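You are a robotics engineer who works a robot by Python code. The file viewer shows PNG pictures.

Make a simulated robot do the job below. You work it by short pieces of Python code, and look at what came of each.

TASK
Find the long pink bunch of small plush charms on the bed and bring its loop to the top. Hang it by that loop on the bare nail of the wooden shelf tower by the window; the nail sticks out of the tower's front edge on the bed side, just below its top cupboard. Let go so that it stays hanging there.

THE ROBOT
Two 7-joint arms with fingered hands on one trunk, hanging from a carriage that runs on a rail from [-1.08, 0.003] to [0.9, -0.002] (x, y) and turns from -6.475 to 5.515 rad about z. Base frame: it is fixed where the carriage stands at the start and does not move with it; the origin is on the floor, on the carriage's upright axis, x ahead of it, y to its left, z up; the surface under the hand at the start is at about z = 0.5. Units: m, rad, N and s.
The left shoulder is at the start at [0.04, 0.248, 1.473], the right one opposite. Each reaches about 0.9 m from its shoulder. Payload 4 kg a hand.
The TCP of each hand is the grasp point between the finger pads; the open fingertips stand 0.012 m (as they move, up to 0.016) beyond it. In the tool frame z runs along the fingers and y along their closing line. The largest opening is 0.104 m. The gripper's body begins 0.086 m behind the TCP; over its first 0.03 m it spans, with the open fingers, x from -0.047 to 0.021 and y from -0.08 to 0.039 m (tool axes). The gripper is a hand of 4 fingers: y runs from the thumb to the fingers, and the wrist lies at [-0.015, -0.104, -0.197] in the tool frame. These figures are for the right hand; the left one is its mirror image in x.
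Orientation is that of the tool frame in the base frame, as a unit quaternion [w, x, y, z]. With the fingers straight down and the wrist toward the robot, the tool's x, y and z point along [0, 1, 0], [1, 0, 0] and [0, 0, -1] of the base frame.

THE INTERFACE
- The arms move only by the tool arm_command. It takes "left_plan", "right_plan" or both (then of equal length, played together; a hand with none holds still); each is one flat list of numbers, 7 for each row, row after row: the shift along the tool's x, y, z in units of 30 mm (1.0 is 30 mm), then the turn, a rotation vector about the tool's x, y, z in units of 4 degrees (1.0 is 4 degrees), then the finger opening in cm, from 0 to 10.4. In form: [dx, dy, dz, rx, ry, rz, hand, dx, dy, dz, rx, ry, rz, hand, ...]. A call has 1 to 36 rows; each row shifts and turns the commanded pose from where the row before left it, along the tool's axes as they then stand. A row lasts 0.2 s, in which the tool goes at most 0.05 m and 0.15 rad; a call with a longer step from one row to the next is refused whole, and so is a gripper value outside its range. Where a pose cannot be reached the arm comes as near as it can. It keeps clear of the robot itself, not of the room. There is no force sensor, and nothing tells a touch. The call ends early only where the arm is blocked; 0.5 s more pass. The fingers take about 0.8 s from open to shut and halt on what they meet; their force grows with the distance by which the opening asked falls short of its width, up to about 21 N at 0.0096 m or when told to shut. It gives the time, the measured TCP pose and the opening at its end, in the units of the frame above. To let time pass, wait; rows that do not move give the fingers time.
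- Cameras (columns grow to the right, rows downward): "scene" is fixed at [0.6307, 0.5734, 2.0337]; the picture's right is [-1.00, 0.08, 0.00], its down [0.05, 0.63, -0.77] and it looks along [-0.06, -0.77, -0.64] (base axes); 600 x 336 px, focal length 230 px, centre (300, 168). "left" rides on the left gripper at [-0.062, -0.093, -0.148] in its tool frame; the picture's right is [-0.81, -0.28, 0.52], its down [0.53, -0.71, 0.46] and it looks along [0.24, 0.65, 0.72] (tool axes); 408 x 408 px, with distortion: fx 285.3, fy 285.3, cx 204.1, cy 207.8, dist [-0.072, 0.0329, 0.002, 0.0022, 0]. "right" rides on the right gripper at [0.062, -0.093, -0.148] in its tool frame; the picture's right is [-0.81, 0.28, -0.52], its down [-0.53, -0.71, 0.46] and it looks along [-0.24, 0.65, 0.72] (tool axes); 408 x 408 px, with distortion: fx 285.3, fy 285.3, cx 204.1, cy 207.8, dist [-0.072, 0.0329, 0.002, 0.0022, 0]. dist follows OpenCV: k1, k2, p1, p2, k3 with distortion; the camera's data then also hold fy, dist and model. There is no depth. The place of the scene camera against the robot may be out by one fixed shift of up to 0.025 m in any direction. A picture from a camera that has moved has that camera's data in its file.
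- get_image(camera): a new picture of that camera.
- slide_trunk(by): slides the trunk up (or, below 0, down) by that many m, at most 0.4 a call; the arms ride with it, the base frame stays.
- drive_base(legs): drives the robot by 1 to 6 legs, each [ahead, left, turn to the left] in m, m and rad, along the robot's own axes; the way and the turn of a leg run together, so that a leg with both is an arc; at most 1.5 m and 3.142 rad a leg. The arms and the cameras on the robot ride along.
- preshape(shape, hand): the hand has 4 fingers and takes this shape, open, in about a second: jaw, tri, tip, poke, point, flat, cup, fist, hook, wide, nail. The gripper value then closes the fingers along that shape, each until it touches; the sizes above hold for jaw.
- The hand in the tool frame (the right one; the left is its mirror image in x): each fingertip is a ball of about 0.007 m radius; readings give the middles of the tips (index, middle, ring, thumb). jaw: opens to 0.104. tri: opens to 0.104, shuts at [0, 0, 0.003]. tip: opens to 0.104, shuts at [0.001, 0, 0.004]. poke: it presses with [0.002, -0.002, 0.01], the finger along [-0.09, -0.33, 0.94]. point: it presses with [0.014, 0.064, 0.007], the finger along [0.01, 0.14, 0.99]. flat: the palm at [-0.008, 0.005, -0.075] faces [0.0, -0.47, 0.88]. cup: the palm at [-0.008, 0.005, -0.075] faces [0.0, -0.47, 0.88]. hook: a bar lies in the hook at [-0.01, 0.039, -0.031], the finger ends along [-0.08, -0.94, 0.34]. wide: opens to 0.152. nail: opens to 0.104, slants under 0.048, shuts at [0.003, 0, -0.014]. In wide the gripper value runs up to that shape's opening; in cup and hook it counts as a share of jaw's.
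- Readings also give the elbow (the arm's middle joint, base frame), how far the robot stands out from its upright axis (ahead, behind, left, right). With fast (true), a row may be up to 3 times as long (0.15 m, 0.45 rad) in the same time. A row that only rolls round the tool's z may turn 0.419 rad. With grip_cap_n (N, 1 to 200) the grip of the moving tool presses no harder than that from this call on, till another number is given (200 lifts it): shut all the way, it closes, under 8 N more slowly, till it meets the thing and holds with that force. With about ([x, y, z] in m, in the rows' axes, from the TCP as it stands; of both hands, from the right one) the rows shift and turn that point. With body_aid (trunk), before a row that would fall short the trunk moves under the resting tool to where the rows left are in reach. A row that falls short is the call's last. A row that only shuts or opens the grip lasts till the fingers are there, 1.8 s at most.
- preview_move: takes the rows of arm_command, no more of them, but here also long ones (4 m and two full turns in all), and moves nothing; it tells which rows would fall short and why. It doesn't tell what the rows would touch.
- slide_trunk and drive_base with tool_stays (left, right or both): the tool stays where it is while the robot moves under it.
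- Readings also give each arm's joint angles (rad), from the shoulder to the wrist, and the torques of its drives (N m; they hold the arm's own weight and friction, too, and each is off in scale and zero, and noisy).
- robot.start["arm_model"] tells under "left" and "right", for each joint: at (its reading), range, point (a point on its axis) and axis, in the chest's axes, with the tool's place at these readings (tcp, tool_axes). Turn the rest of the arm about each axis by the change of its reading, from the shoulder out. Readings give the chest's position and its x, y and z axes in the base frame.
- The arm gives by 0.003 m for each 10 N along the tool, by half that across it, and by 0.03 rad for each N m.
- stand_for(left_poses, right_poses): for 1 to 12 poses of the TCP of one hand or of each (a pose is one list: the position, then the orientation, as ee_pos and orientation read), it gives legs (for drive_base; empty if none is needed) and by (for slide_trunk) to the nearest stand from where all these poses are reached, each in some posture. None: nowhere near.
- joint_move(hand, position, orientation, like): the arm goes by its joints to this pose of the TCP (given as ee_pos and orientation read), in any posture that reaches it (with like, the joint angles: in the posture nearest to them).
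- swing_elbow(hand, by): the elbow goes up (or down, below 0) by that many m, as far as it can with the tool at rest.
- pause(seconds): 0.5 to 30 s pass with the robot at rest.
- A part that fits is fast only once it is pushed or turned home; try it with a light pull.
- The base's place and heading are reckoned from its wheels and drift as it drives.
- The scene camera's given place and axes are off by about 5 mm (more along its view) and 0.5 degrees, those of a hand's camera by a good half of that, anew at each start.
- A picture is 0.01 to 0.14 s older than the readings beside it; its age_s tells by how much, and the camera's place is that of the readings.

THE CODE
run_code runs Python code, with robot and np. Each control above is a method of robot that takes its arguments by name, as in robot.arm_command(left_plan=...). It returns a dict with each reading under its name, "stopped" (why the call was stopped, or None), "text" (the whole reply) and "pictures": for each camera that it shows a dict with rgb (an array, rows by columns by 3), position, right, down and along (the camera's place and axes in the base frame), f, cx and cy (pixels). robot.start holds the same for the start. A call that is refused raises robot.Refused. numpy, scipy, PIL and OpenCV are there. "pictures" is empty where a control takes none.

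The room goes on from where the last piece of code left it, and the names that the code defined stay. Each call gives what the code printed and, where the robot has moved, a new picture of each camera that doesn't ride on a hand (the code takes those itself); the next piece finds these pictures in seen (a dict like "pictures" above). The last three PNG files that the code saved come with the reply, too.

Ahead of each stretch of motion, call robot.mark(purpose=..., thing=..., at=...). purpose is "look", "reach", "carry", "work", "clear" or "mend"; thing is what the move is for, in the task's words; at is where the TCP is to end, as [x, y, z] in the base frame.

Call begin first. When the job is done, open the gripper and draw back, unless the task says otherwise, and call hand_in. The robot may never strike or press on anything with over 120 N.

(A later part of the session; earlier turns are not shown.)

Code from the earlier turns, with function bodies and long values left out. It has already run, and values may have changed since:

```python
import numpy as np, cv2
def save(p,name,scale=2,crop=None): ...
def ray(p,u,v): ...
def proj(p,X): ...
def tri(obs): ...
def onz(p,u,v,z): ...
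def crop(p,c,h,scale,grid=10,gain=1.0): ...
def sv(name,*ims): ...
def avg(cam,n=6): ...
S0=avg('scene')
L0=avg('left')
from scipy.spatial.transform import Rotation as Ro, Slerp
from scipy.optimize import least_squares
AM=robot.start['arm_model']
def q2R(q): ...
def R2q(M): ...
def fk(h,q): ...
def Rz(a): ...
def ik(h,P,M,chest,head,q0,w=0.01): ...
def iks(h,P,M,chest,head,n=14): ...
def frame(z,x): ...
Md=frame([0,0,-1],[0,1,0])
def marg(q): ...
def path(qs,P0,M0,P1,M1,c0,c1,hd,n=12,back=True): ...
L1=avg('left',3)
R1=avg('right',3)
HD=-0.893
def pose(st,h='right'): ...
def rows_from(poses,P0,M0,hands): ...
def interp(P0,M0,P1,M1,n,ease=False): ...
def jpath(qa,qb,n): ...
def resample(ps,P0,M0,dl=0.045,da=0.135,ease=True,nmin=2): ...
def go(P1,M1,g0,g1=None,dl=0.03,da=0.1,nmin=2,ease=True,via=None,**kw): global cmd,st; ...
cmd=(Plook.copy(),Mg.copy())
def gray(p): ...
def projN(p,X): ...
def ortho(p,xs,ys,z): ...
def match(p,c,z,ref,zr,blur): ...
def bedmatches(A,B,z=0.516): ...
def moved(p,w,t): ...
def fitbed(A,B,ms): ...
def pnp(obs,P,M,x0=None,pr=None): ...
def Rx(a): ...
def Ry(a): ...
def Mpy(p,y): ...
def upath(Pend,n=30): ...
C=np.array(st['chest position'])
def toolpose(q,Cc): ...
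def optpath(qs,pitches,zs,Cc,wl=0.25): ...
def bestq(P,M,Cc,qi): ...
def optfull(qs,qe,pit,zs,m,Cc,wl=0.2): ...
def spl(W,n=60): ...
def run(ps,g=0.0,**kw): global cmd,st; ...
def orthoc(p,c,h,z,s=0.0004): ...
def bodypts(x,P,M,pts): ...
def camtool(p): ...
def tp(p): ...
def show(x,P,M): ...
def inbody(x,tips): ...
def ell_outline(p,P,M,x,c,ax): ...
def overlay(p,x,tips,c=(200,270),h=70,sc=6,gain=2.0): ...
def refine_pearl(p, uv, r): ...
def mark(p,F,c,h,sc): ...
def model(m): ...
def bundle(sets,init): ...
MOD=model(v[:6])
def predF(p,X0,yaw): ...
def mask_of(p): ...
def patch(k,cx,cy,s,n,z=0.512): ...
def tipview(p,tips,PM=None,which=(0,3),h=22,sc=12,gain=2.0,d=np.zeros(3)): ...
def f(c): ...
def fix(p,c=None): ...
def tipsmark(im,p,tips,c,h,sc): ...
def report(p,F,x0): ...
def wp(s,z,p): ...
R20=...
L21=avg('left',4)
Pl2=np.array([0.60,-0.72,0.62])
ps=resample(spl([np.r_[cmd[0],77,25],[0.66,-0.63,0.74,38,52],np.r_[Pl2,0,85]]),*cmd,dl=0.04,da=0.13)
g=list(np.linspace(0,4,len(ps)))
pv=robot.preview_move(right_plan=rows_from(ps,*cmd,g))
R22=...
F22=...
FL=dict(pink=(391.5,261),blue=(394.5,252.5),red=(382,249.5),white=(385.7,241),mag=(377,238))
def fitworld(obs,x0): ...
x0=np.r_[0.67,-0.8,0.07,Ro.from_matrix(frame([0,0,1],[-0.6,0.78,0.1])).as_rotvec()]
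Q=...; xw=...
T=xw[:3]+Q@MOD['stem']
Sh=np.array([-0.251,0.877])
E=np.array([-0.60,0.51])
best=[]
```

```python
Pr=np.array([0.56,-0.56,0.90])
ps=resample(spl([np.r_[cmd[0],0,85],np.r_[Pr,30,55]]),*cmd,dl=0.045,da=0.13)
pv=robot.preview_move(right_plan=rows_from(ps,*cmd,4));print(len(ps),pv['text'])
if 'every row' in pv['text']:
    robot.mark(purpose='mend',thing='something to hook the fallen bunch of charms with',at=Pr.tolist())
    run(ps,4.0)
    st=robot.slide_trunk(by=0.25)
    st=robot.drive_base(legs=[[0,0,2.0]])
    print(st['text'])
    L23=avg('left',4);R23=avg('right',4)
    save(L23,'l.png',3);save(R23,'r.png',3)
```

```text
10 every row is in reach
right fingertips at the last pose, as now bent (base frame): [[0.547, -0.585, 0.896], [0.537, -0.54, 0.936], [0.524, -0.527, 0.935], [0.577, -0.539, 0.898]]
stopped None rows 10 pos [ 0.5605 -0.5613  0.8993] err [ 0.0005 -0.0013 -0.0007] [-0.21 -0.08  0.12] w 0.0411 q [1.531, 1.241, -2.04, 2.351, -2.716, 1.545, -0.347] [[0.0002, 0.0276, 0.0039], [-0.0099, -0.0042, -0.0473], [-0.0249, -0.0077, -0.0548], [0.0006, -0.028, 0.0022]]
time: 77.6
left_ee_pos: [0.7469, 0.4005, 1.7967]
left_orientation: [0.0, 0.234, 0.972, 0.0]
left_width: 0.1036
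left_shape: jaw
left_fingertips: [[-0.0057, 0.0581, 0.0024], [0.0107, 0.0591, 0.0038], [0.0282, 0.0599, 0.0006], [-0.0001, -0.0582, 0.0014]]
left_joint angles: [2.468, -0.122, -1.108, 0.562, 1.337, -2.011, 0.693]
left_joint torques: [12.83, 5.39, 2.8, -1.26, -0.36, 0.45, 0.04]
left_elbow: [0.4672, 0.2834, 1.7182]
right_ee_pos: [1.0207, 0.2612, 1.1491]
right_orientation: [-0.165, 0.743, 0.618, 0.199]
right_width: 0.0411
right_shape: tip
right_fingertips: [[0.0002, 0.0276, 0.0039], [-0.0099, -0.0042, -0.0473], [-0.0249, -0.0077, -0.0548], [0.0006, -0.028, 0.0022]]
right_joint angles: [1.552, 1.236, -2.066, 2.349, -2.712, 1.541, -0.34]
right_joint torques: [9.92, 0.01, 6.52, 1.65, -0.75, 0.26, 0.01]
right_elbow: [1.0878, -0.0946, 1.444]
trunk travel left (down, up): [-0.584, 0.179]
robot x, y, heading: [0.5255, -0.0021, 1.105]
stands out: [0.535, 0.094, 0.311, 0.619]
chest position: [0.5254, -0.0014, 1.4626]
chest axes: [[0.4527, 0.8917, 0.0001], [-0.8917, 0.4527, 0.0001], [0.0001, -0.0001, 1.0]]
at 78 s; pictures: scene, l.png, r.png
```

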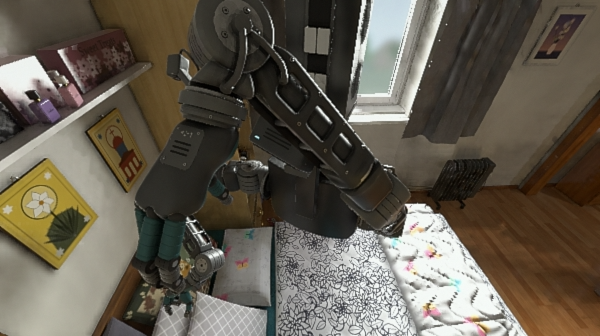

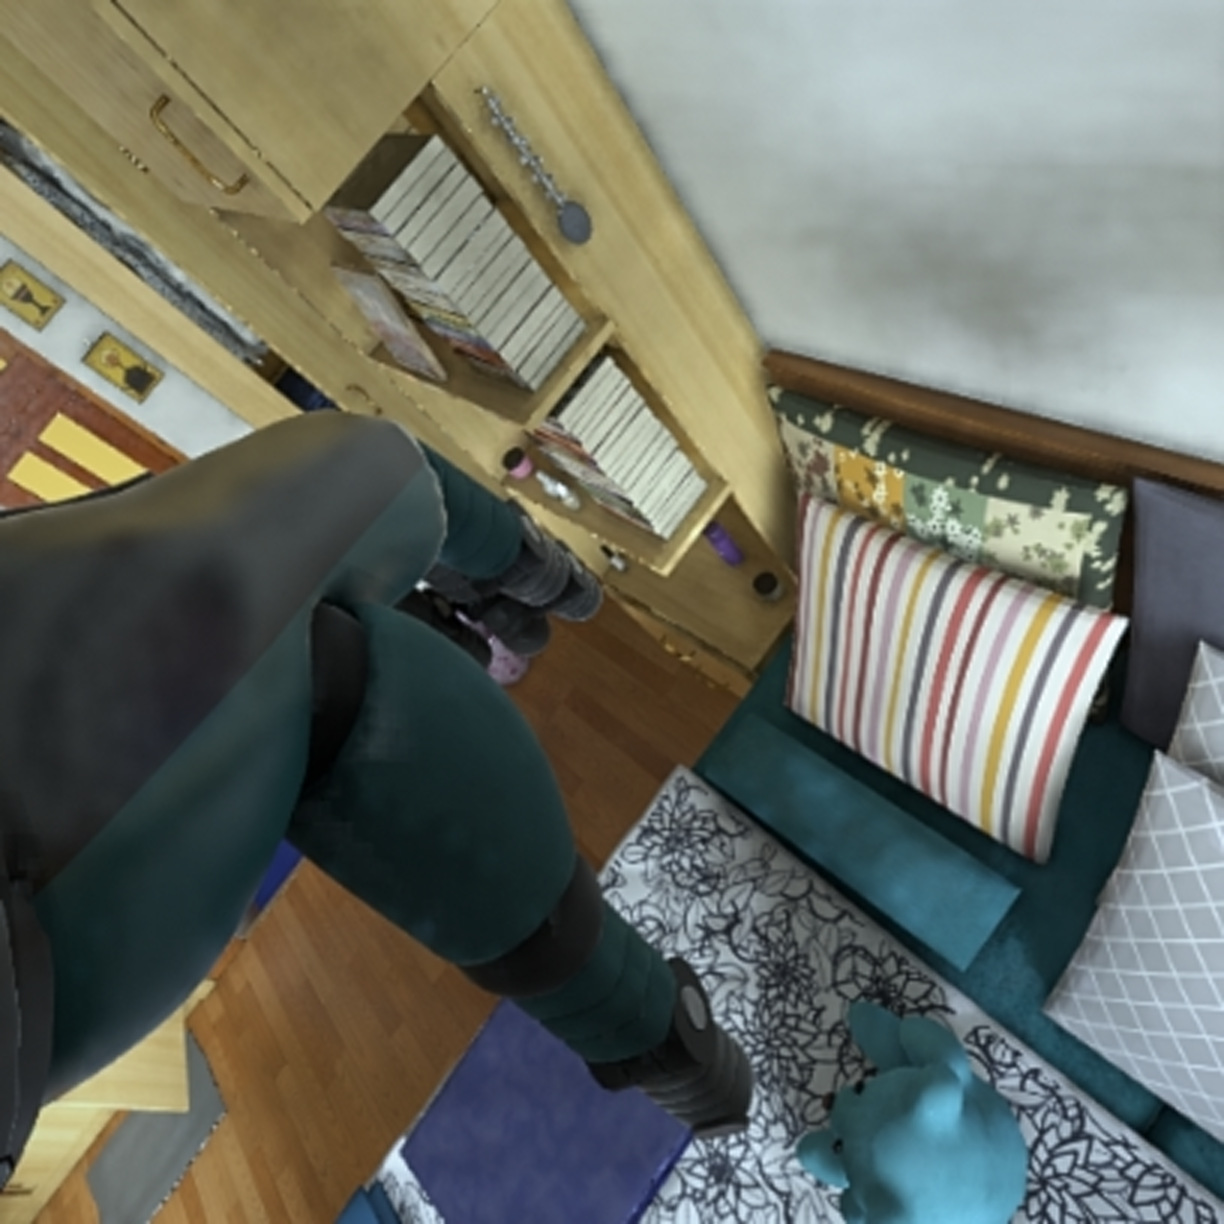

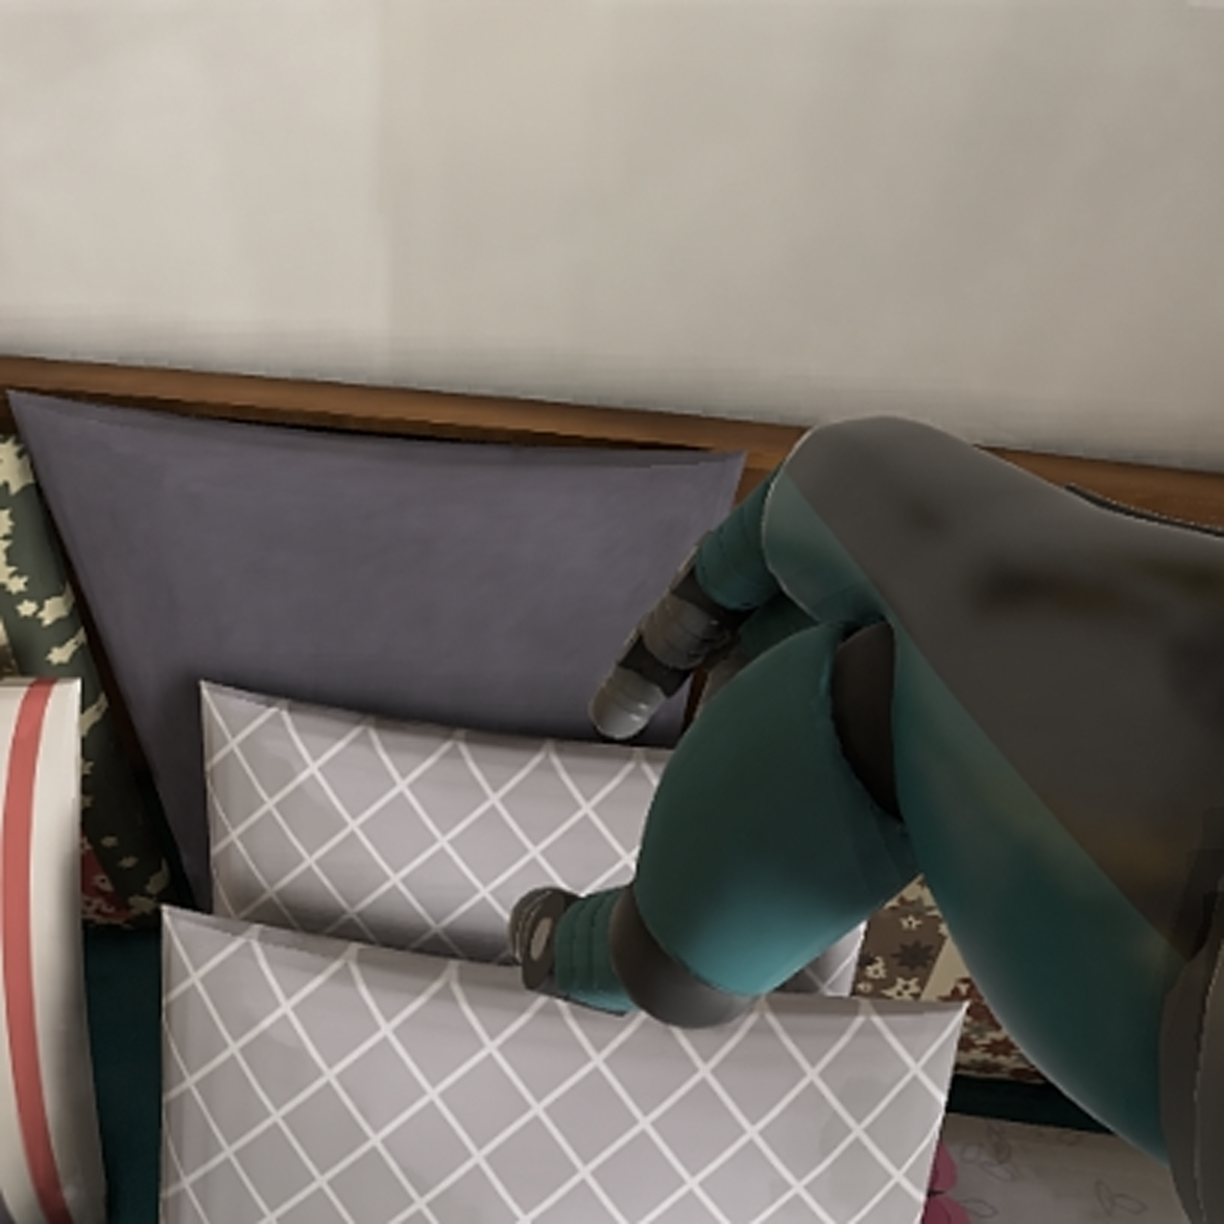

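```python
print('bed corner',onz(L23,227,255,0.51),onz(L0,128,394,0.51))
print('corner tri',tri([(L23,227,255),(L0,128,394)]))
print('shelf corner',tri([(L23,222,191),(L0,75,348)]))
print('purple bottle',tri([(L23,240.5,181),(L0,93,336)]))
print('jar',tri([(L23,254.5,194),(L0,111,333)]))
def ony(p,u,v,y):
    o,d=ray(p,u,v);return o+d*(y-o[1])/d[1]
for y in (1.1,1.15,1.2,1.25): print(y,ony(L23,160,29,y),ony(L23,191,73,y),ony(L23,204,108,y),ony(L23,243,162,y),ony(L23,145,26,y))
sv('a.png',crop(L23,(176,52),36,16,gain=1.1))
```

```text
bed corner [0.7449 1.2609 0.51  ] [0.7571 1.2588 0.51  ]
corner tri (array([0.7477, 1.2384, 0.5371]), [0.0043, 0.0043])
shelf corner (array([0.9976, 1.2866, 0.8575]), [0.0001, 0.0001])
purple bottle (array([1.1832, 1.4849, 0.5525]), [0.003, 0.003])
jar (array([1.1614, 1.3665, 0.503 ]), [0.0048, 0.0048])
1.1 [1.145  1.1    1.6743] [1.1452 1.1    1.5144] [1.1098 1.1    1.3923] [1.1077 1.1    1.0656] [1.114  1.1    1.7093]
1.15 [1.1688 1.15   1.6575] [1.169  1.15   1.4878] [1.1314 1.15   1.3581] [1.1291 1.15   1.0112] [1.1359 1.15   1.6946]
1.2 [1.1926 1.2    1.6407] [1.1928 1.2    1.4611] [1.153  1.2    1.3239] [1.1506 1.2    0.9568] [1.1577 1.2    1.68  ]
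1.25 [1.2163 1.25   1.624 ] [1.2166 1.25   1.4345] [1.1746 1.25   1.2897] [1.1721 1.25   0.9024] [1.1796 1.25   1.6654]
at 78 s; pictures: a.png
```

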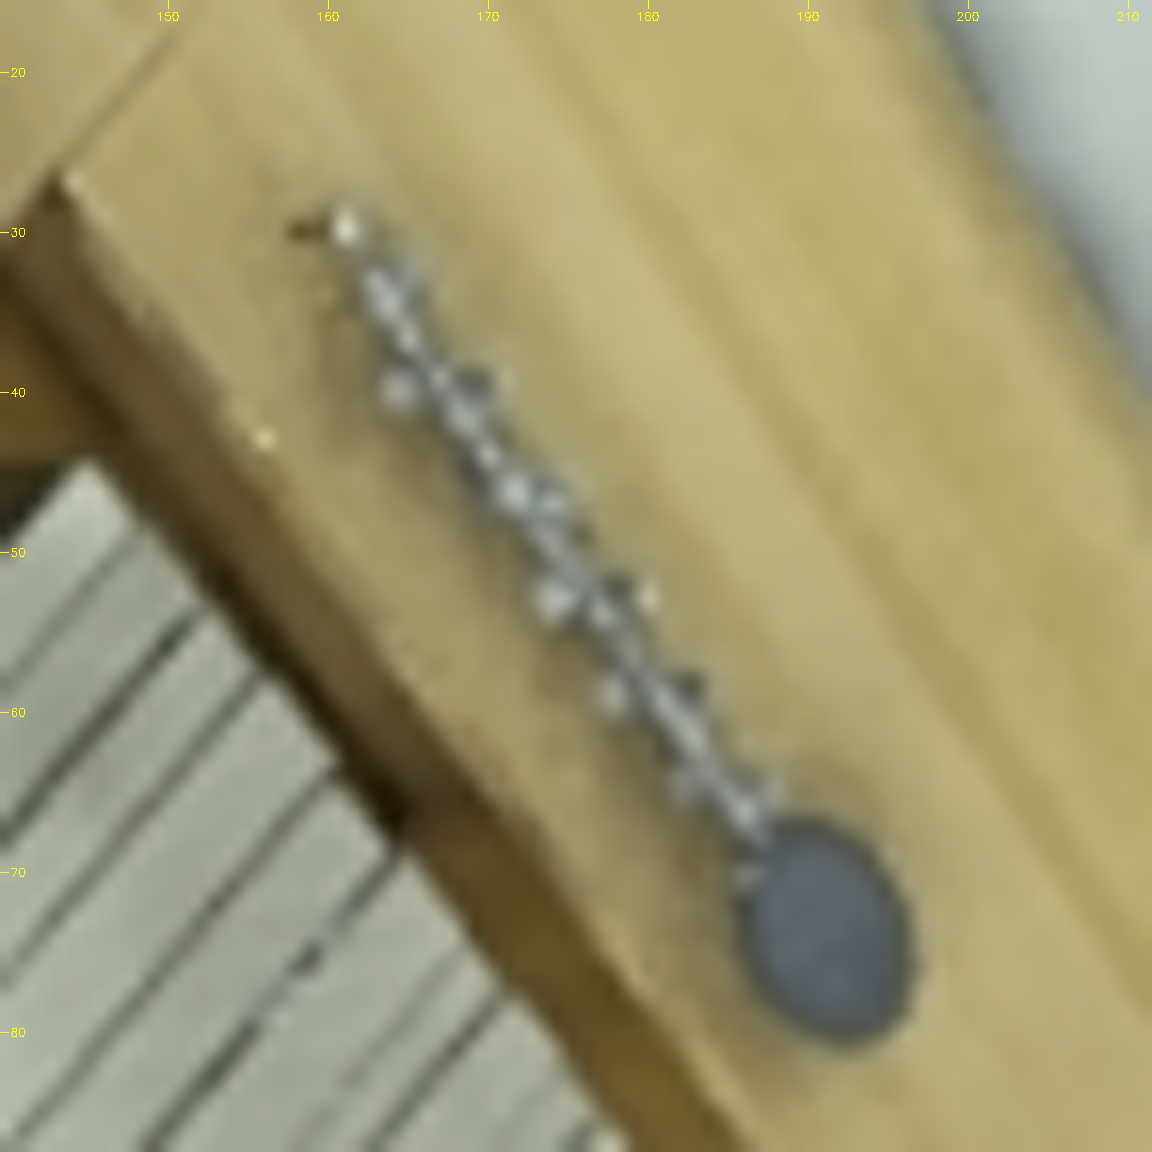

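```python
robot.mark(purpose='look',thing='something to fetch the fallen bunch of charms with',at=[0.42,0.55,1.15])
st=robot.drive_base(legs=[[0,0,1.45]])
print(st['robot x, y, heading'],st['right_ee_pos'],st['left_ee_pos'])
L24=avg('left',4);R24=avg('right',4)
save(L24,'l.png',3);save(R24,'r.png',3)
```

```text
[0.5238, -0.0023, 2.551] [0.3268, 0.5238, 1.1514] [0.154, 0.2684, 1.7971]
at 81 s; pictures: scene, l.png, r.png
```

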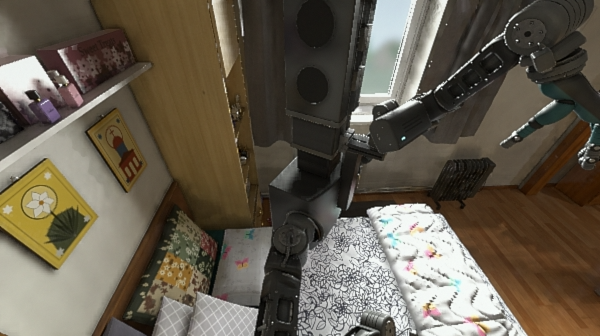

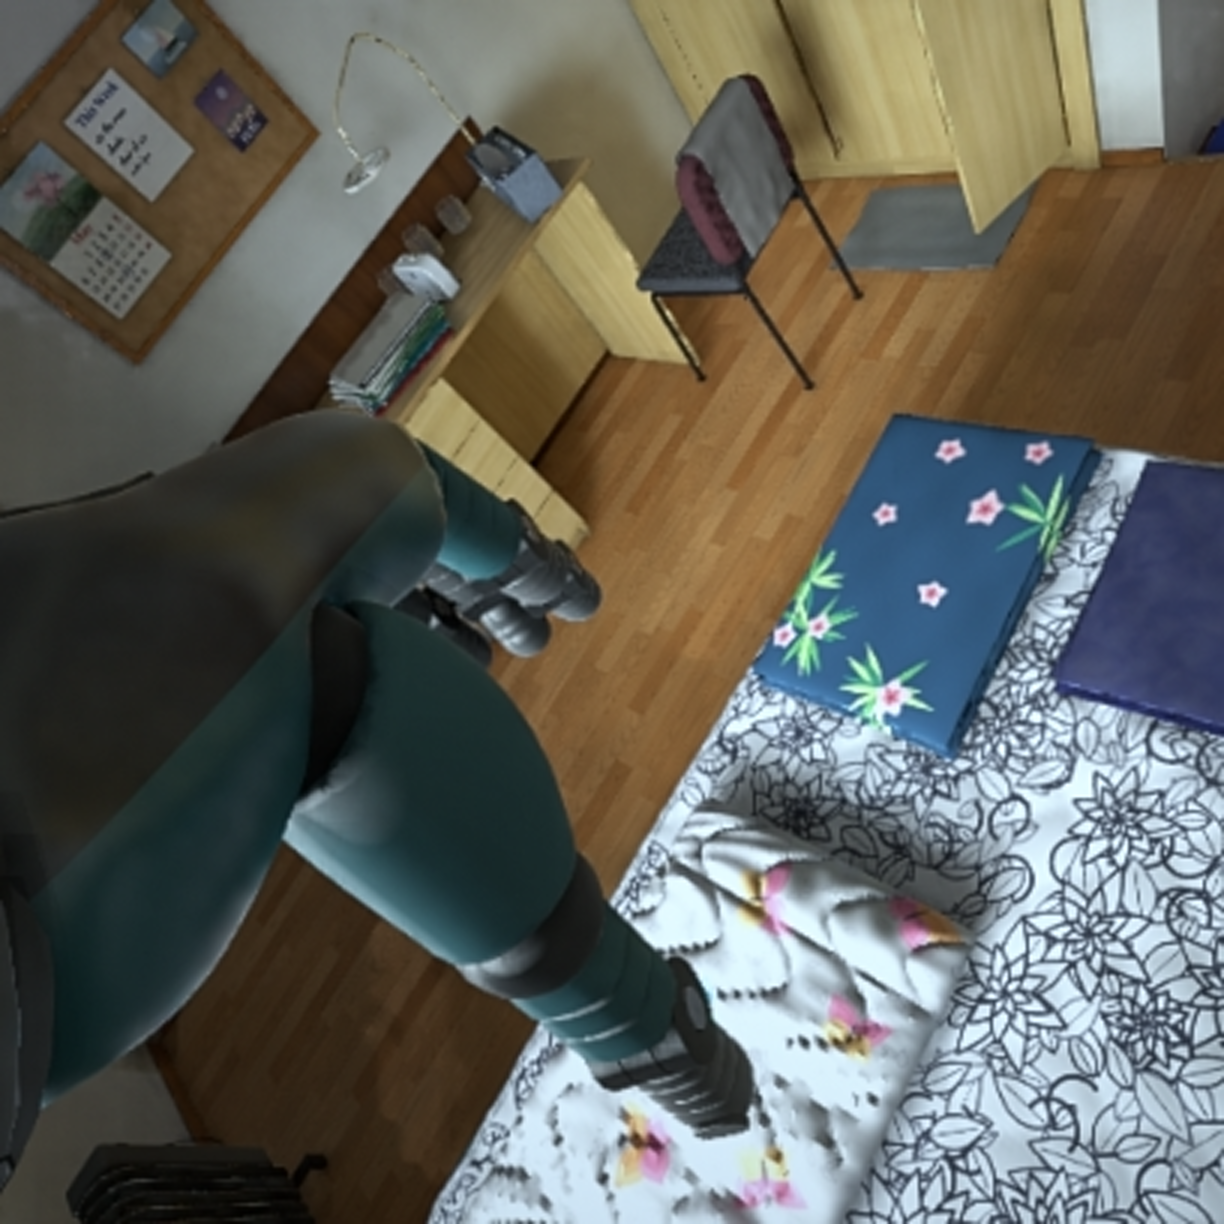

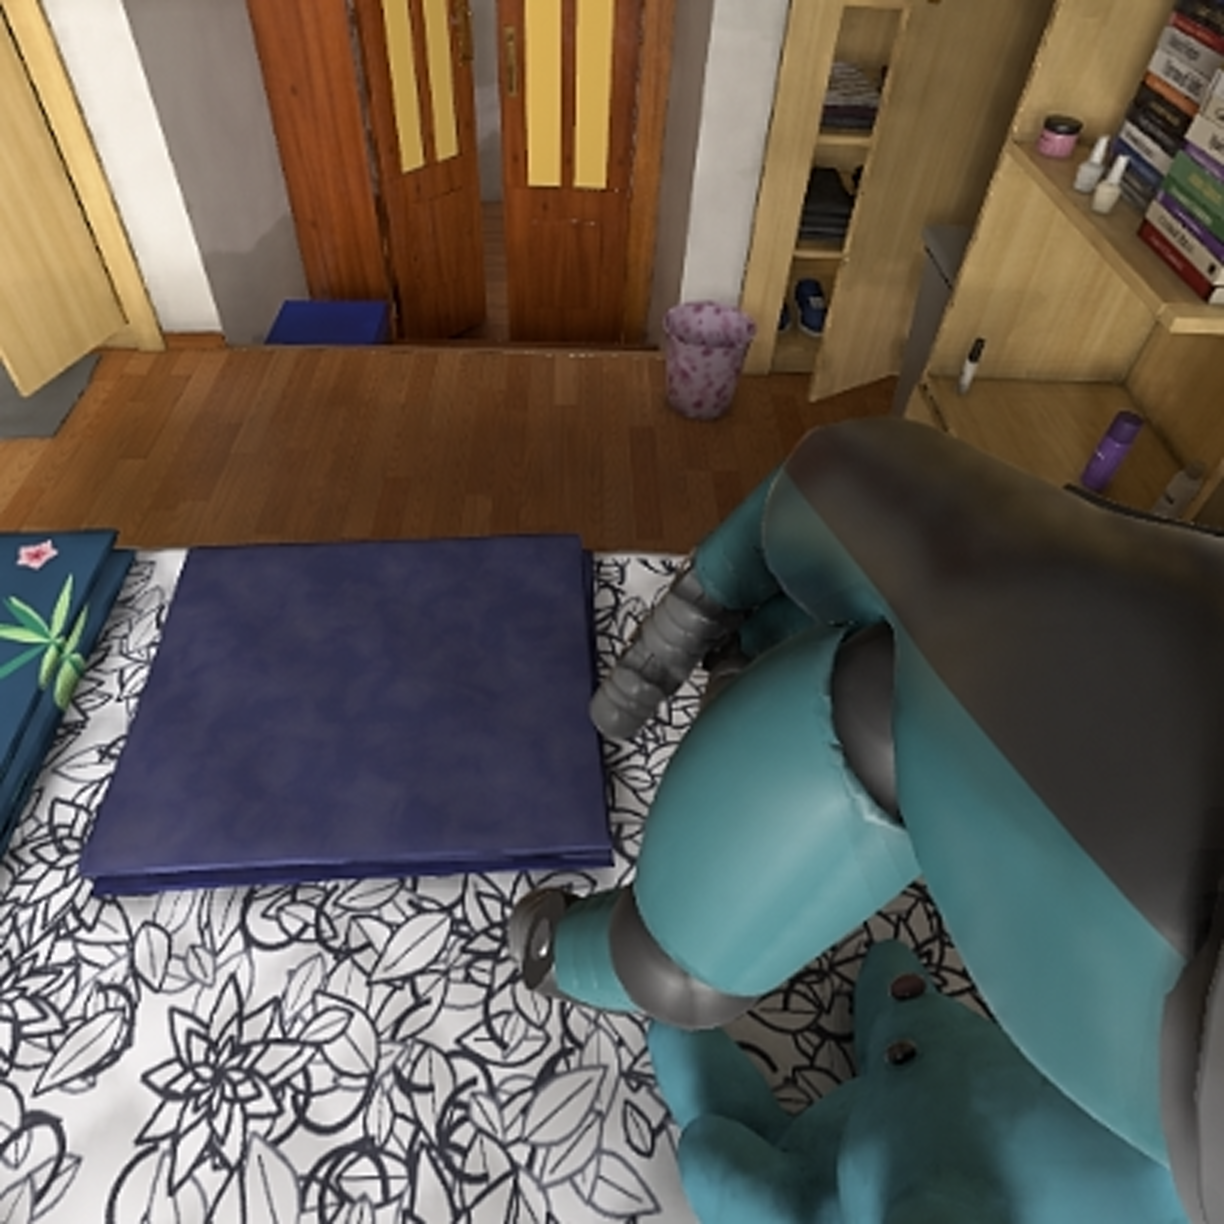

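```python
def onx(p,u,v,x):
    o,d=ray(p,u,v);return o+d*(x-o[0])/d[0]
print('remote',onz(L0,296.5,370,0.53),onz(L0,299.5,407,0.53),onz(L0,291.5,371,0.53),onz(L0,301.5,371,0.53))
print('foot edge',onz(L24,200,303,0.51),onz(L24,144,404,0.51),onz(L24,250,224,0.51))
print('duvet',tri([(S0,368,209),(fix(R20),346,79)]),onz(S0,430,205,0.6),onz(S0,368,209,0.6))
print('rug',onz(fix(R22),166,203,0),onz(fix(R22),91,407,0),onz(S0,396,201,0),onz(S0,300,204,0))
for x in (1.24,1.26,1.28): print('box',x,onx(S0,58,50,x),onx(S0,122,30,x),onx(S0,137,62,x),onx(S0,82,92,x))
print('box back',onz(S0,38,50,1.87),onz(S0,58,50,1.87))
sv('a.png',crop(S0,(80,85),80,8,gain=1.5))
sv('b.png',crop(R1,(130,120),110,6,gain=2.0))
```

```text
remote [0.536  0.2697 0.53  ] [0.4092 0.3227 0.53  ] [0.5402 0.2923 0.53  ] [0.525 0.251 0.53 ]
foot edge [-0.6916  0.0551  0.51  ] [-0.6702 -0.5694  0.51  ] [-0.6695  0.6056  0.51  ]
duvet (array([-0.0353, -0.6333,  0.5421]), [0.0077, 0.0077]) [-0.5316 -0.5972  0.6   ] [-0.0119 -0.5961  0.6   ]
rug [ 0.4977 -1.2306  0.    ] [ 0.4901 -0.6342  0.    ] [-0.6488 -1.1789  0.    ] [ 0.4877 -1.2224  0.    ]
box 1.24 [ 1.24   -0.1724  1.8811] [ 1.24   -0.5111  1.878 ] [ 1.24   -0.5206  1.7584] [ 1.24   -0.1666  1.7655]
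box 1.26 [ 1.26   -0.1969  1.8761] [ 1.26   -0.5467  1.8729] [ 1.26   -0.5565  1.7494] [ 1.26   -0.1909  1.7567]
box 1.28 [ 1.28   -0.2213  1.8711] [ 1.28   -0.5823  1.8678] [ 1.28   -0.5924  1.7403] [ 1.28   -0.2152  1.7479]
box back [ 1.3434 -0.2315  1.87  ] [ 1.2845 -0.2269  1.87  ]
at 81 s; pictures: a.png, b.png
```

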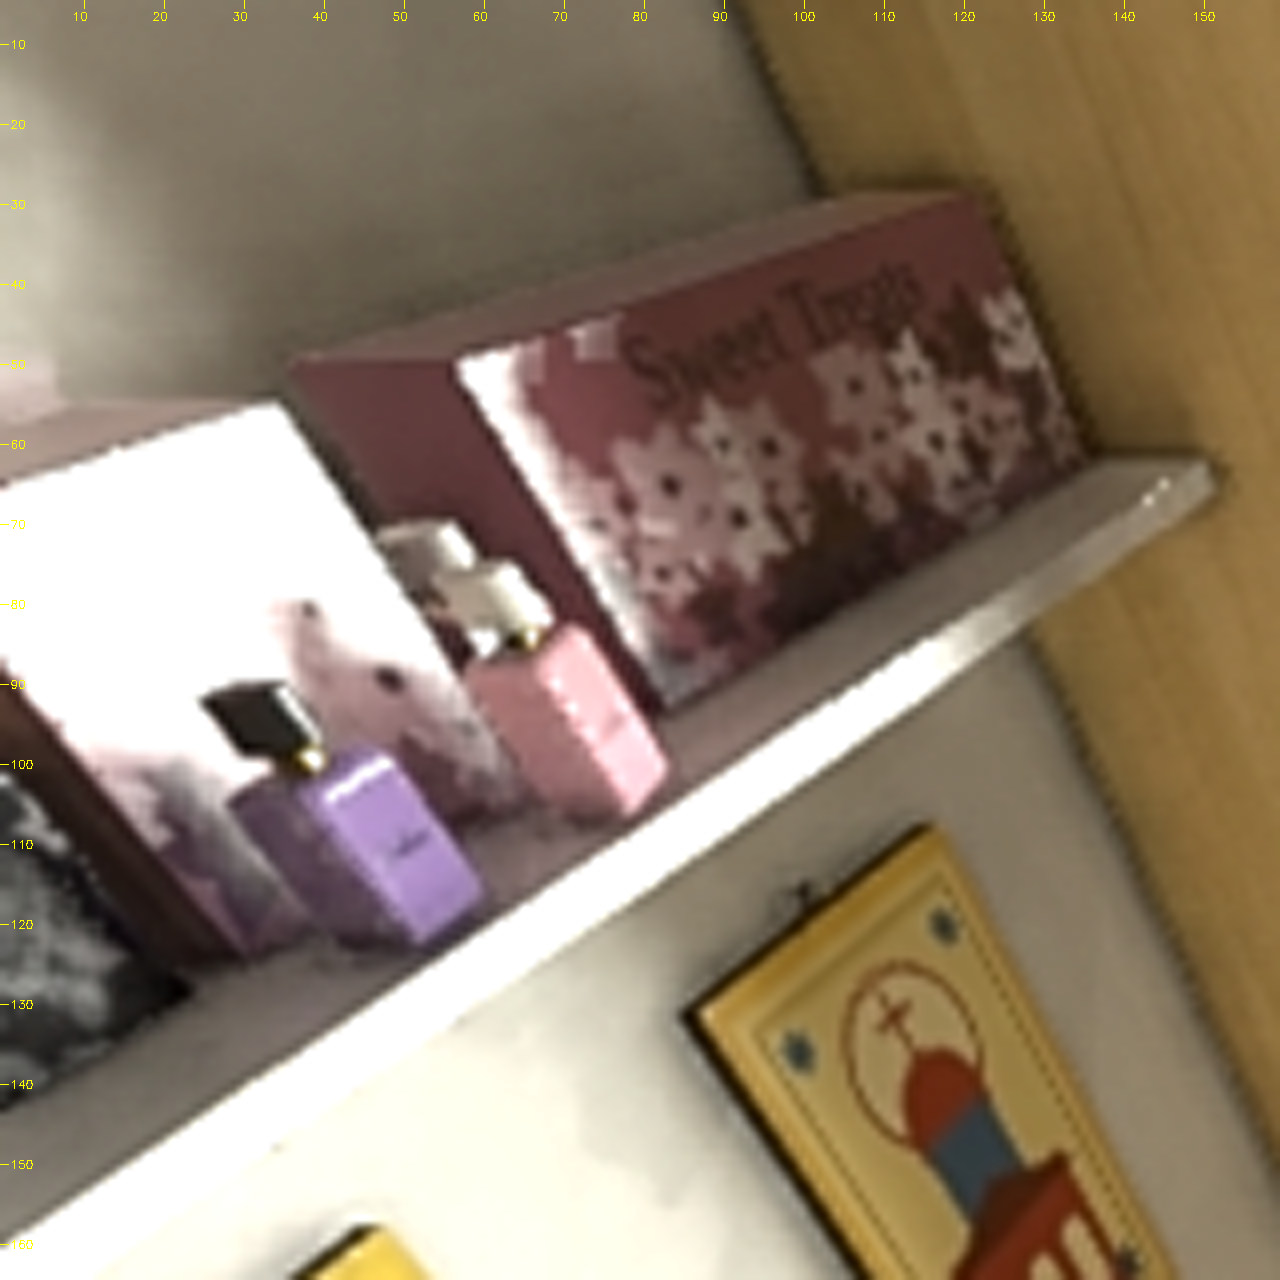

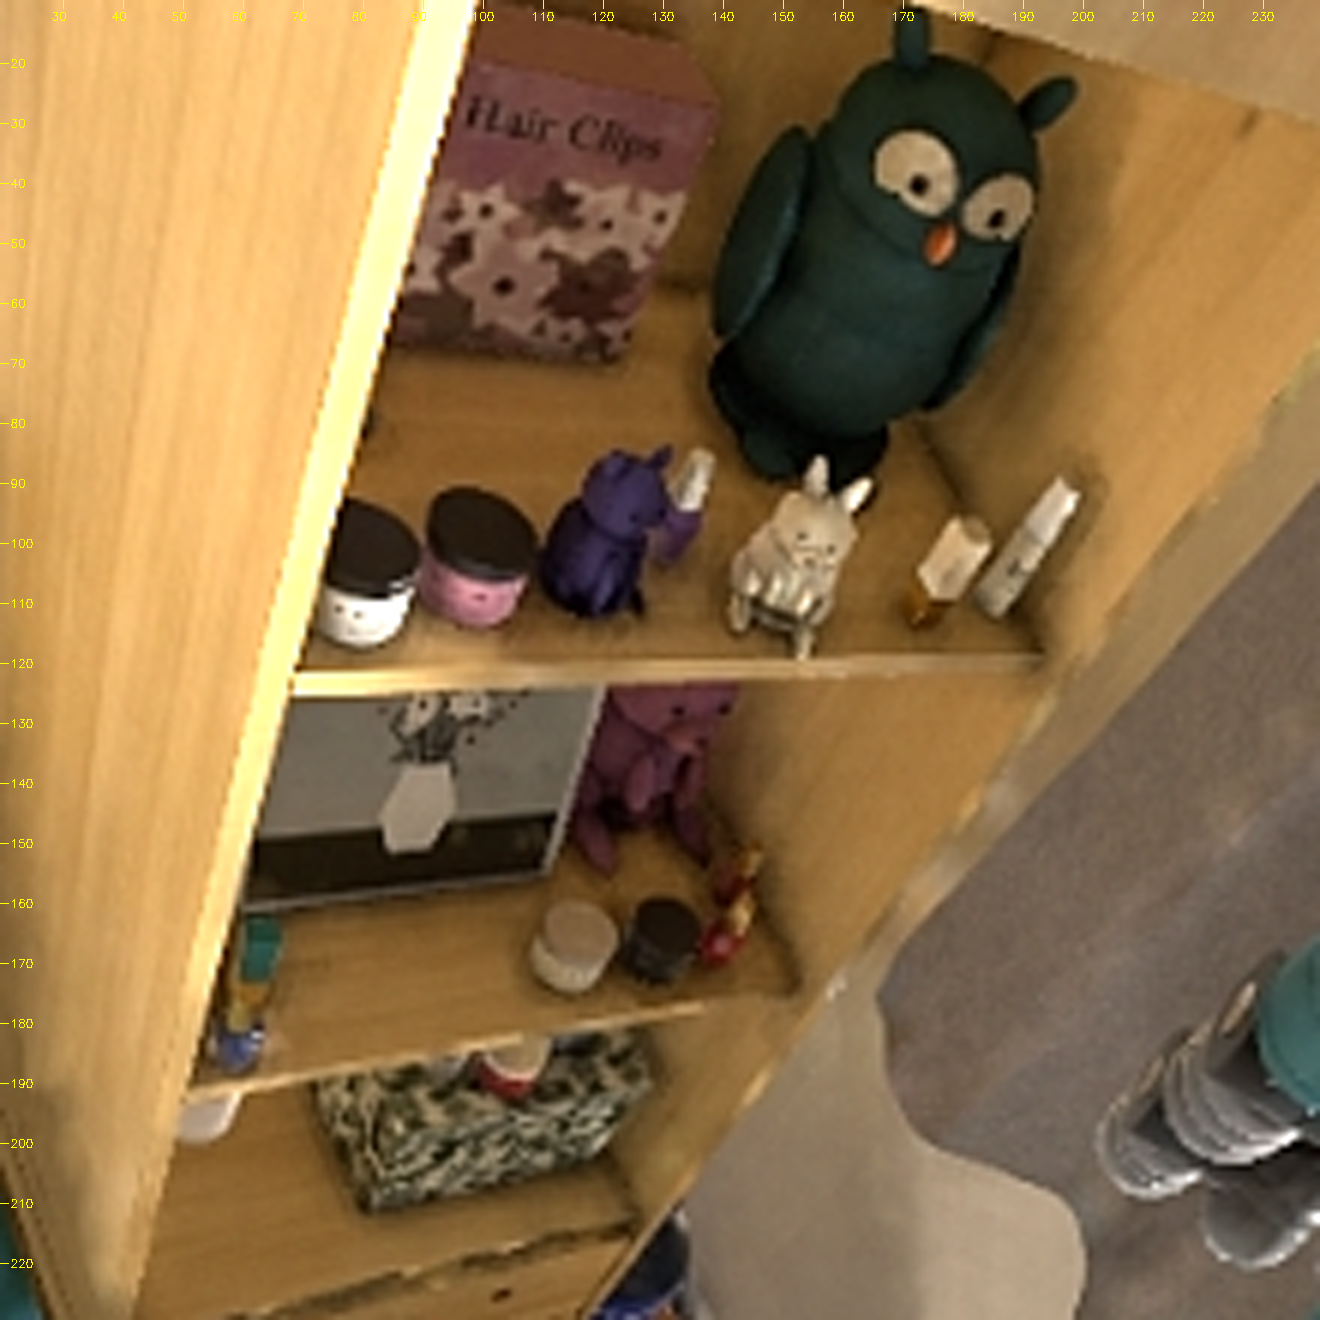

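```python
RNG={h:np.array(AM[h]['range']).T for h in('left','right')}
def margh(h,q): return float(np.minimum(q-RNG[h][0],RNG[h][1]-q).min())
def best(h,P,M,Cc,hd,qi,wq=0.05):
    Pl=Rz(-hd)@(np.array(P)-Cc);Ml=Rz(-hd)@M;l_,h_=RNG[h];qi=np.array(qi,float)
    def f(q):
        p,Rm,_=fk(h,q)
        return np.r_[(p-Pl)*100,Ro.from_matrix(Rm@Ml.T).as_rotvec()*30,np.maximum(0,0.45-np.minimum(q-l_,h_-q)),wq*(q-qi)]
    s=least_squares(f,qi);return s.x,np.linalg.norm(s.fun[:6])
def wpose(h,q,Cc,hd):
    p,Rm,pts=fk(h,q);return Rz(hd)@p+Cc,Rz(hd)@Rm,[Rz(hd)@a+Cc for a in pts]
qr=np.array(st['right_joint angles']);print(qr)
for x,hd in ((0.68,0.9),(0.75,0.6),(0.75,0.9),(0.8,1.1)):
    Cc=np.array([x,0,1.63])
    for qi in ([0.4,2.28,0.63,1.4,-0.88,1.87,-2.4],[2.3,1.0,-1.6,1.4,-1.0,1.8,-2.2]):
        q,e=best('right',[1.313,-0.40,1.84],Md,Cc,hd,qi);pts=wpose('right',q,Cc,hd)[2]
        print(x,hd,q.round(2),round(e,3),round(margh('right',q),2),'elbow',pts[3].round(2),'wrist',pts[5].round(2))
# handover in the chest frame
Z=np.zeros(3)
for qi in ([0.76,0.45,0.47,1.89,-0.01,-1.18,1.54],[1.5,0.8,-1.5,1.8,-2.3,0.6,-0.5],[0.5,0.5,-0.5,1.8,-1.5,0.3,-1.0]):
    q,e=best('right',[0.45,-0.03,-0.22],frame([0,1,0],[0,0,1]),Z,0,qi);print('R hand-over',q.round(2),round(e,3),round(margh('right',q),2),fk('right',q)[2][3].round(2))
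q,e=best('left',[0.45,0,-0.08],Md,Z,0,st['left_joint angles']);print('L',q.round(2),round(e,3),fk('left',q)[2][3].round(2))
```

```text
[ 1.553  1.236 -2.066  2.349 -2.712  1.541 -0.34 ]
0.68 0.9 [ 1.04  2.32 -0.33  1.23 -1.49  1.81 -3.07] 0.027 -0.07 elbow [ 0.99 -0.41  1.76] wrist [ 1.21 -0.41  2.04]
0.68 0.9 [ 2.87  1.43 -1.15  1.23 -2.81  2.37 -3.49] 0.077 -0.49 elbow [ 1.15 -0.31  1.7 ] wrist [ 1.21 -0.41  2.04]
0.75 0.6 [ 0.84  2.2  -0.13  1.44 -1.33  1.74 -2.9 ] 0.018 0.1 elbow [ 0.97 -0.47  1.78] wrist [ 1.21 -0.41  2.04]
0.75 0.6 [ 2.63  1.45 -1.28  1.44 -2.09  2.3  -2.99] 0.035 -0.29 elbow [ 1.12 -0.43  1.69] wrist [ 1.21 -0.41  2.04]
0.75 0.9 [ 1.2   2.41 -0.34  1.41 -1.46  1.91 -3.02] 0.024 -0.01 elbow [ 1.02 -0.43  1.74] wrist [ 1.21 -0.41  2.04]
0.75 0.9 [ 2.92  1.45 -1.1   1.41 -2.87  2.56 -3.55] 0.1 -0.55 elbow [ 1.22 -0.32  1.7 ] wrist [ 1.21 -0.41  2.04]
0.8 1.1 [ 1.37  2.62 -0.31  1.41 -1.55  2.09 -3.12] 0.031 -0.12 elbow [ 1.07 -0.39  1.71] wrist [ 1.21 -0.41  2.04]
0.8 1.1 [ 3.08  1.25 -0.84  1.41 -0.74  3.72 -1.2 ] 0.083 -1.71 elbow [ 1.3  -0.23  1.75] wrist [ 1.21 -0.41  2.04]
R hand-over [-0.2   0.05 -0.08  2.12  1.3  -0.87  0.45] 0.002 0.4 [ 0.01 -0.26 -0.32]
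R hand-over [ 0.27  0.92 -0.84  2.12 -2.41 -0.04 -1.51] 0.003 0.4 [ 0.12 -0.49 -0.2 ]
R hand-over [ 0.    0.69 -0.5   2.12 -1.55  0.26 -2.55] 0.002 0.4 [ 0.07 -0.44 -0.26]
L [ 1.96  0.47 -1.59  2.06  1.3  -1.56  1.59] 0.0 [0.32 0.37 0.11]
at 81 s; pictures: none, as the robot has not moved
```

```python
for x,hd in ((0.68,0.1),(0.70,0.2),(0.72,0.3),(0.74,0.3)):
    Cc=np.array([x,0,1.635])
    for P in ([1.313,-0.40,1.835],[1.313,-0.40,1.90],[1.15,-0.40,1.92]):
        q,e=best('right',P,Md,Cc,hd,[0.8,2.2,0.1,1.2,-0.88,1.8,-2.6]);pts=wpose('right',q,Cc,hd)[2]
        print(x,hd,P,q.round(2),round(e,3),round(margh('right',q),2),'elbow',pts[3].round(2))
def state():
    global C,HD
    C=np.array(st['chest position']);a=st['chest axes'][0];HD=float(np.arctan2(a[1],a[0]))
state()
def jp(h,qa,qb,n=40): return [wpose(h,np.array(qa)+(np.array(qb)-np.array(qa))*t,C,HD)[:2] for t in np.arange(1,n+1)/n]
def both(psl,psr,cl,cr,dl=0.045,da=0.135):
    n=max(len(resample(psl,*cl,dl,da)),len(resample(psr,*cr,dl,da)))
    return resample(psl,*cl,dl,da,True,n),resample(psr,*cr,dl,da,True,n)
qR,_=best('right',[0.32,-0.42,0.28],Rz(-0.3)@Md,Z,0,[0.6,2.28,0.4,1.5,-0.88,1.87,-2.7]);print(qR)
qL,_=best('left',[0.33,0.16,-0.03],Md,Z,0,[1.96,0.47,-1.59,2.06,1.3,-1.56,1.59]);print(qL,fk('left',qL)[2][3])
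cmdL=pose(st,'left');cmd=pose(st)
pl,pr=both(jp('left',st['left_joint angles'],qL),jp('right',qr,qR),cmdL,cmd)
print(len(pr),np.array([p for p,_ in pr])[::4].round(2))
pv=robot.preview_move(left_plan=rows_from(pl,*cmdL,10.4),right_plan=rows_from(pr,*cmd,8));print(pv['text'])
```

```text
0.68 0.1 [1.313, -0.4, 1.835] [-0.73  2.33  1.34  0.91 -1.47  1.59 -2.98] 0.036 0.02 elbow [ 0.93 -0.44  1.81]
0.68 0.1 [1.313, -0.4, 1.9] [-0.72  2.61  1.36  0.41 -1.47  1.68 -3.2 ] 0.214 -0.2 elbow [ 0.96 -0.36  1.85]
0.68 0.1 [1.15, -0.4, 1.92] [-0.16  2.25  0.94  1.2  -1.22  1.76 -2.88] 0.023 0.12 elbow [ 0.82 -0.47  1.85]
0.7 0.2 [1.313, -0.4, 1.835] [-0.47  2.15  1.09  1.12 -1.43  1.61 -2.91] 0.021 0.09 elbow [ 0.94 -0.47  1.81]
0.7 0.2 [1.313, -0.4, 1.9] [-0.52  2.35  1.18  0.77 -1.43  1.71 -3.05] 0.05 -0.05 elbow [ 0.96 -0.42  1.84]
0.7 0.2 [1.15, -0.4, 1.92] [ 0.16  2.21  0.65  1.3  -1.16  1.78 -2.87] 0.02 0.14 elbow [ 0.83 -0.48  1.85]
0.72 0.3 [1.313, -0.4, 1.835] [-0.06  2.07  0.67  1.28 -1.36  1.62 -2.87] 0.017 0.13 elbow [ 0.95 -0.48  1.81]
0.72 0.3 [1.313, -0.4, 1.9] [-0.22  2.22  0.87  0.98 -1.36  1.72 -2.99] 0.031 0.02 elbow [ 0.97 -0.44  1.84]
0.72 0.3 [1.15, -0.4, 1.92] [ 0.45  2.23  0.4   1.38 -1.13  1.83 -2.86] 0.02 0.14 elbow [ 0.84 -0.48  1.84]
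0.74 0.3 [1.313, -0.4, 1.835] [ 0.06  2.06  0.57  1.35 -1.34  1.62 -2.85] 0.015 0.15 elbow [ 0.95 -0.49  1.8 ]
0.74 0.3 [1.313, -0.4, 1.9] [-0.11  2.2   0.78  1.07 -1.32  1.72 -2.96] 0.026 0.05 elbow [ 0.97 -0.45  1.84]
0.74 0.3 [1.15, -0.4, 1.92] [ 0.51  2.24  0.36  1.42 -1.11  1.85 -2.85] 0.019 0.15 elbow [ 0.85 -0.49  1.83]
[ 0.3517  2.286   0.5247  1.5253 -1.0597  1.7819 -2.6293]
[ 2.3528  1.083  -1.6185  2.5391  1.6672 -1.5597  1.454 ] [0.1682 0.5206 0.1252]
21 [[0.33 0.54 1.15]
 [0.42 0.66 1.22]
 [0.52 0.71 1.35]
 [0.55 0.69 1.52]
 [0.53 0.61 1.67]
 [0.5  0.53 1.74]]
left hand would fall short: row 21 (row 21: joint 4 at its end (1 is at the shoulder); short by 0.01 m and 0.0 rad; the last pose is in reach with the trunk moved by -0.05 m; with body_aid the robot looks for a place from which the rows are in reach)
left fingertips at the last pose, as now bent (base frame): [[0.117, 0.088, 1.43], [0.107, 0.074, 1.429], [0.096, 0.061, 1.433], [0.211, 0.017, 1.431]]
right fingertips at the last pose, as now bent (base frame): [[0.477, 0.547, 1.737], [0.504, 0.528, 1.788], [0.518, 0.536, 1.796], [0.512, 0.504, 1.739]]
at 81 s; pictures: scene
```

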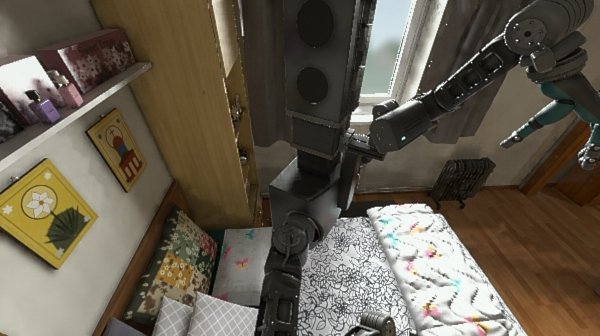

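```python
qL,_=best('left',[0.40,0.10,-0.03],Md,Z,0,[1.96,0.47,-1.59,2.06,1.3,-1.56,1.59])
pl,pr=both(jp('left',st['left_joint angles'],qL),jp('right',qr,qR),cmdL,cmd)
lp,rp=rows_from(pl,*cmdL,10.4),rows_from(pr,*cmd,8)
pv=robot.preview_move(left_plan=lp,right_plan=rp);print(pv['text'][:200])
if 'fall short' not in pv['text']:
    robot.mark(purpose='mend',thing='long carton on the wall shelf, to slide the fallen bunch into reach',at=[1.313,-0.40,1.835])
    st=robot.arm_command(left_plan=lp,right_plan=rp,grip_cap_n=200)
    print(st['stopped'],st['left_joint angles'],st['right_joint angles'],st['stands out'],st['right_elbow'])
    st=robot.preshape(shape='jaw',hand='right')
    st=robot.drive_base(legs=[[0,0,-2.25]])
    st=robot.slide_trunk(by=0.17)
    print(st['text'])
    R25=avg('right',4);save(R25,'r.png',3)
```

```text
every row is in reach
left fingertips at the last pose, as now bent (base frame): [[0.092, 0.177, 1.43], [0.082, 0.163, 1.429], [0.071, 0.15, 1.433], [0.186, 0.106, 1.431]]
right fingertips at the las
None [2.093, 0.81, -1.51, 2.297, 1.489, -1.606, 1.482] [0.347, 2.283, 0.527, 1.524, -1.059, 1.78, -2.63] [0.476, 0.094, 0.529, 0.562] [0.8015, 0.3949, 1.6802]
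time: 96.8
left_ee_pos: [0.8741, 0.2157, 1.603]
left_orientation: [0.0, 0.587, 0.81, 0.001]
left_width: 0.1036
left_shape: jaw
left_fingertips: [[-0.0057, 0.0581, 0.0024], [0.0107, 0.0591, 0.0038], [0.0282, 0.0599, 0.0006], [-0.0001, -0.0582, 0.0014]]
left_joint angles: [2.094, 0.81, -1.504, 2.293, 1.494, -1.611, 1.48]
left_joint torques: [11.75, -1.86, 7.51, -3.95, -0.63, -0.02, 0.1]
left_elbow: [0.6213, 0.5164, 1.7552]
right_ee_pos: [0.9604, -0.3, 1.9091]
right_orientation: [-0.001, 0.701, 0.714, -0.001]
right_width: 0.0969
right_shape: jaw
right_fingertips: [[0.0066, 0.059, 0.0028], [-0.0115, 0.059, 0.0042], [-0.0274, 0.0601, 0.0008], [-0.0001, -0.0597, 0.0017]]
right_joint angles: [0.34, 2.29, 0.531, 1.515, -1.058, 1.785, -2.634]
right_joint torques: [2.32, 10.04, 4.37, -4.29, -0.17, -0.48, 0.01]
right_elbow: [0.6652, -0.4621, 1.8489]
trunk travel left (down, up): [-0.753, 0.01]
robot x, y, heading: [0.5243, -0.0009, 0.315]
stands out: [0.476, 0.094, 0.529, 0.561]
chest position: [0.5251, -0.0013, 1.6282]
chest axes: [[0.9506, 0.3105, 0.0], [-0.3105, 0.9506, 0.0], [0.0, 0.0, 1.0]]
at 99 s; pictures: scene, r.png
```

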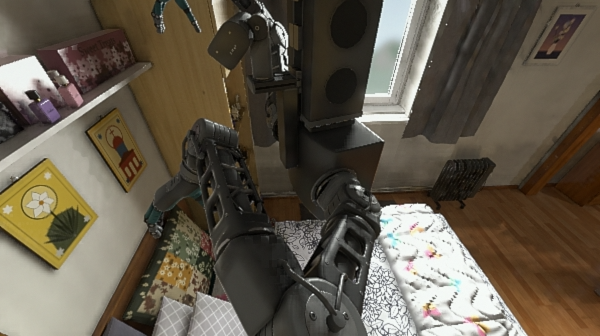

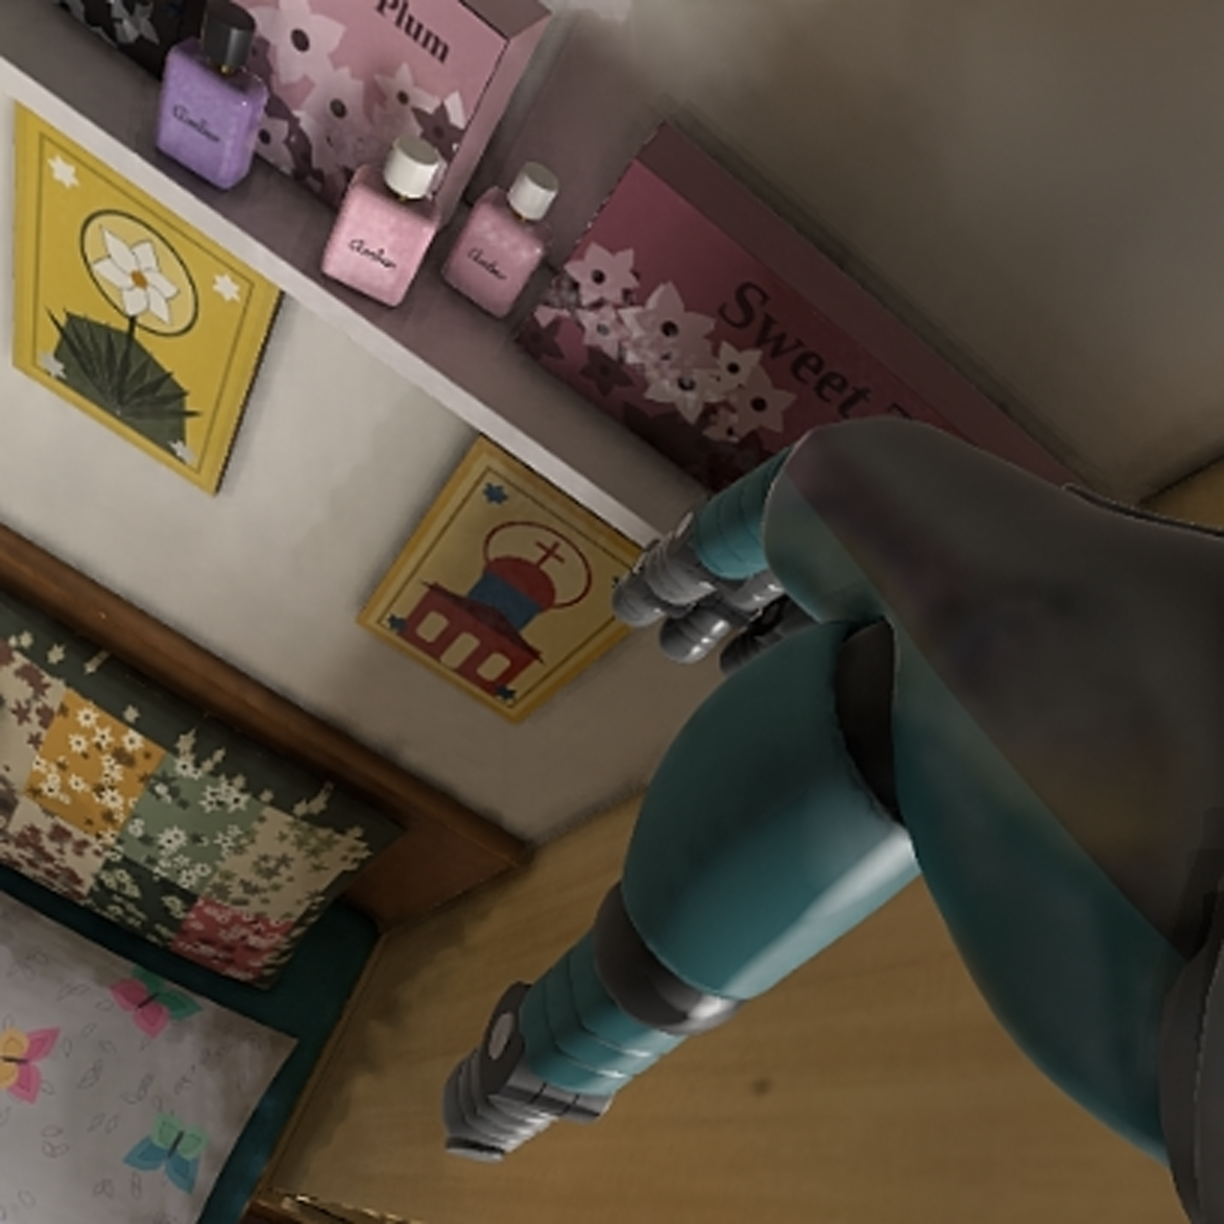

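```python
state()
st=robot.drive_base(legs=[[0.2*np.cos(HD),-0.2*np.sin(HD),0]]);state()
print(st['stopped'],st['robot x, y, heading'],st['right_ee_pos'],st['right_elbow'],C)
R26=avg('right',4);save(R26,'r.png',3)
sv('a.png',crop(R25,(205,70),55,10,gain=1.8))
```

```text
None [0.7233, -0.0024, 0.317] [1.1579, -0.3025, 1.9106] [0.8616, -0.4616, 1.8534] [ 0.7217 -0.0008  1.6296]
at 105 s; pictures: scene, r.png, a.png
```

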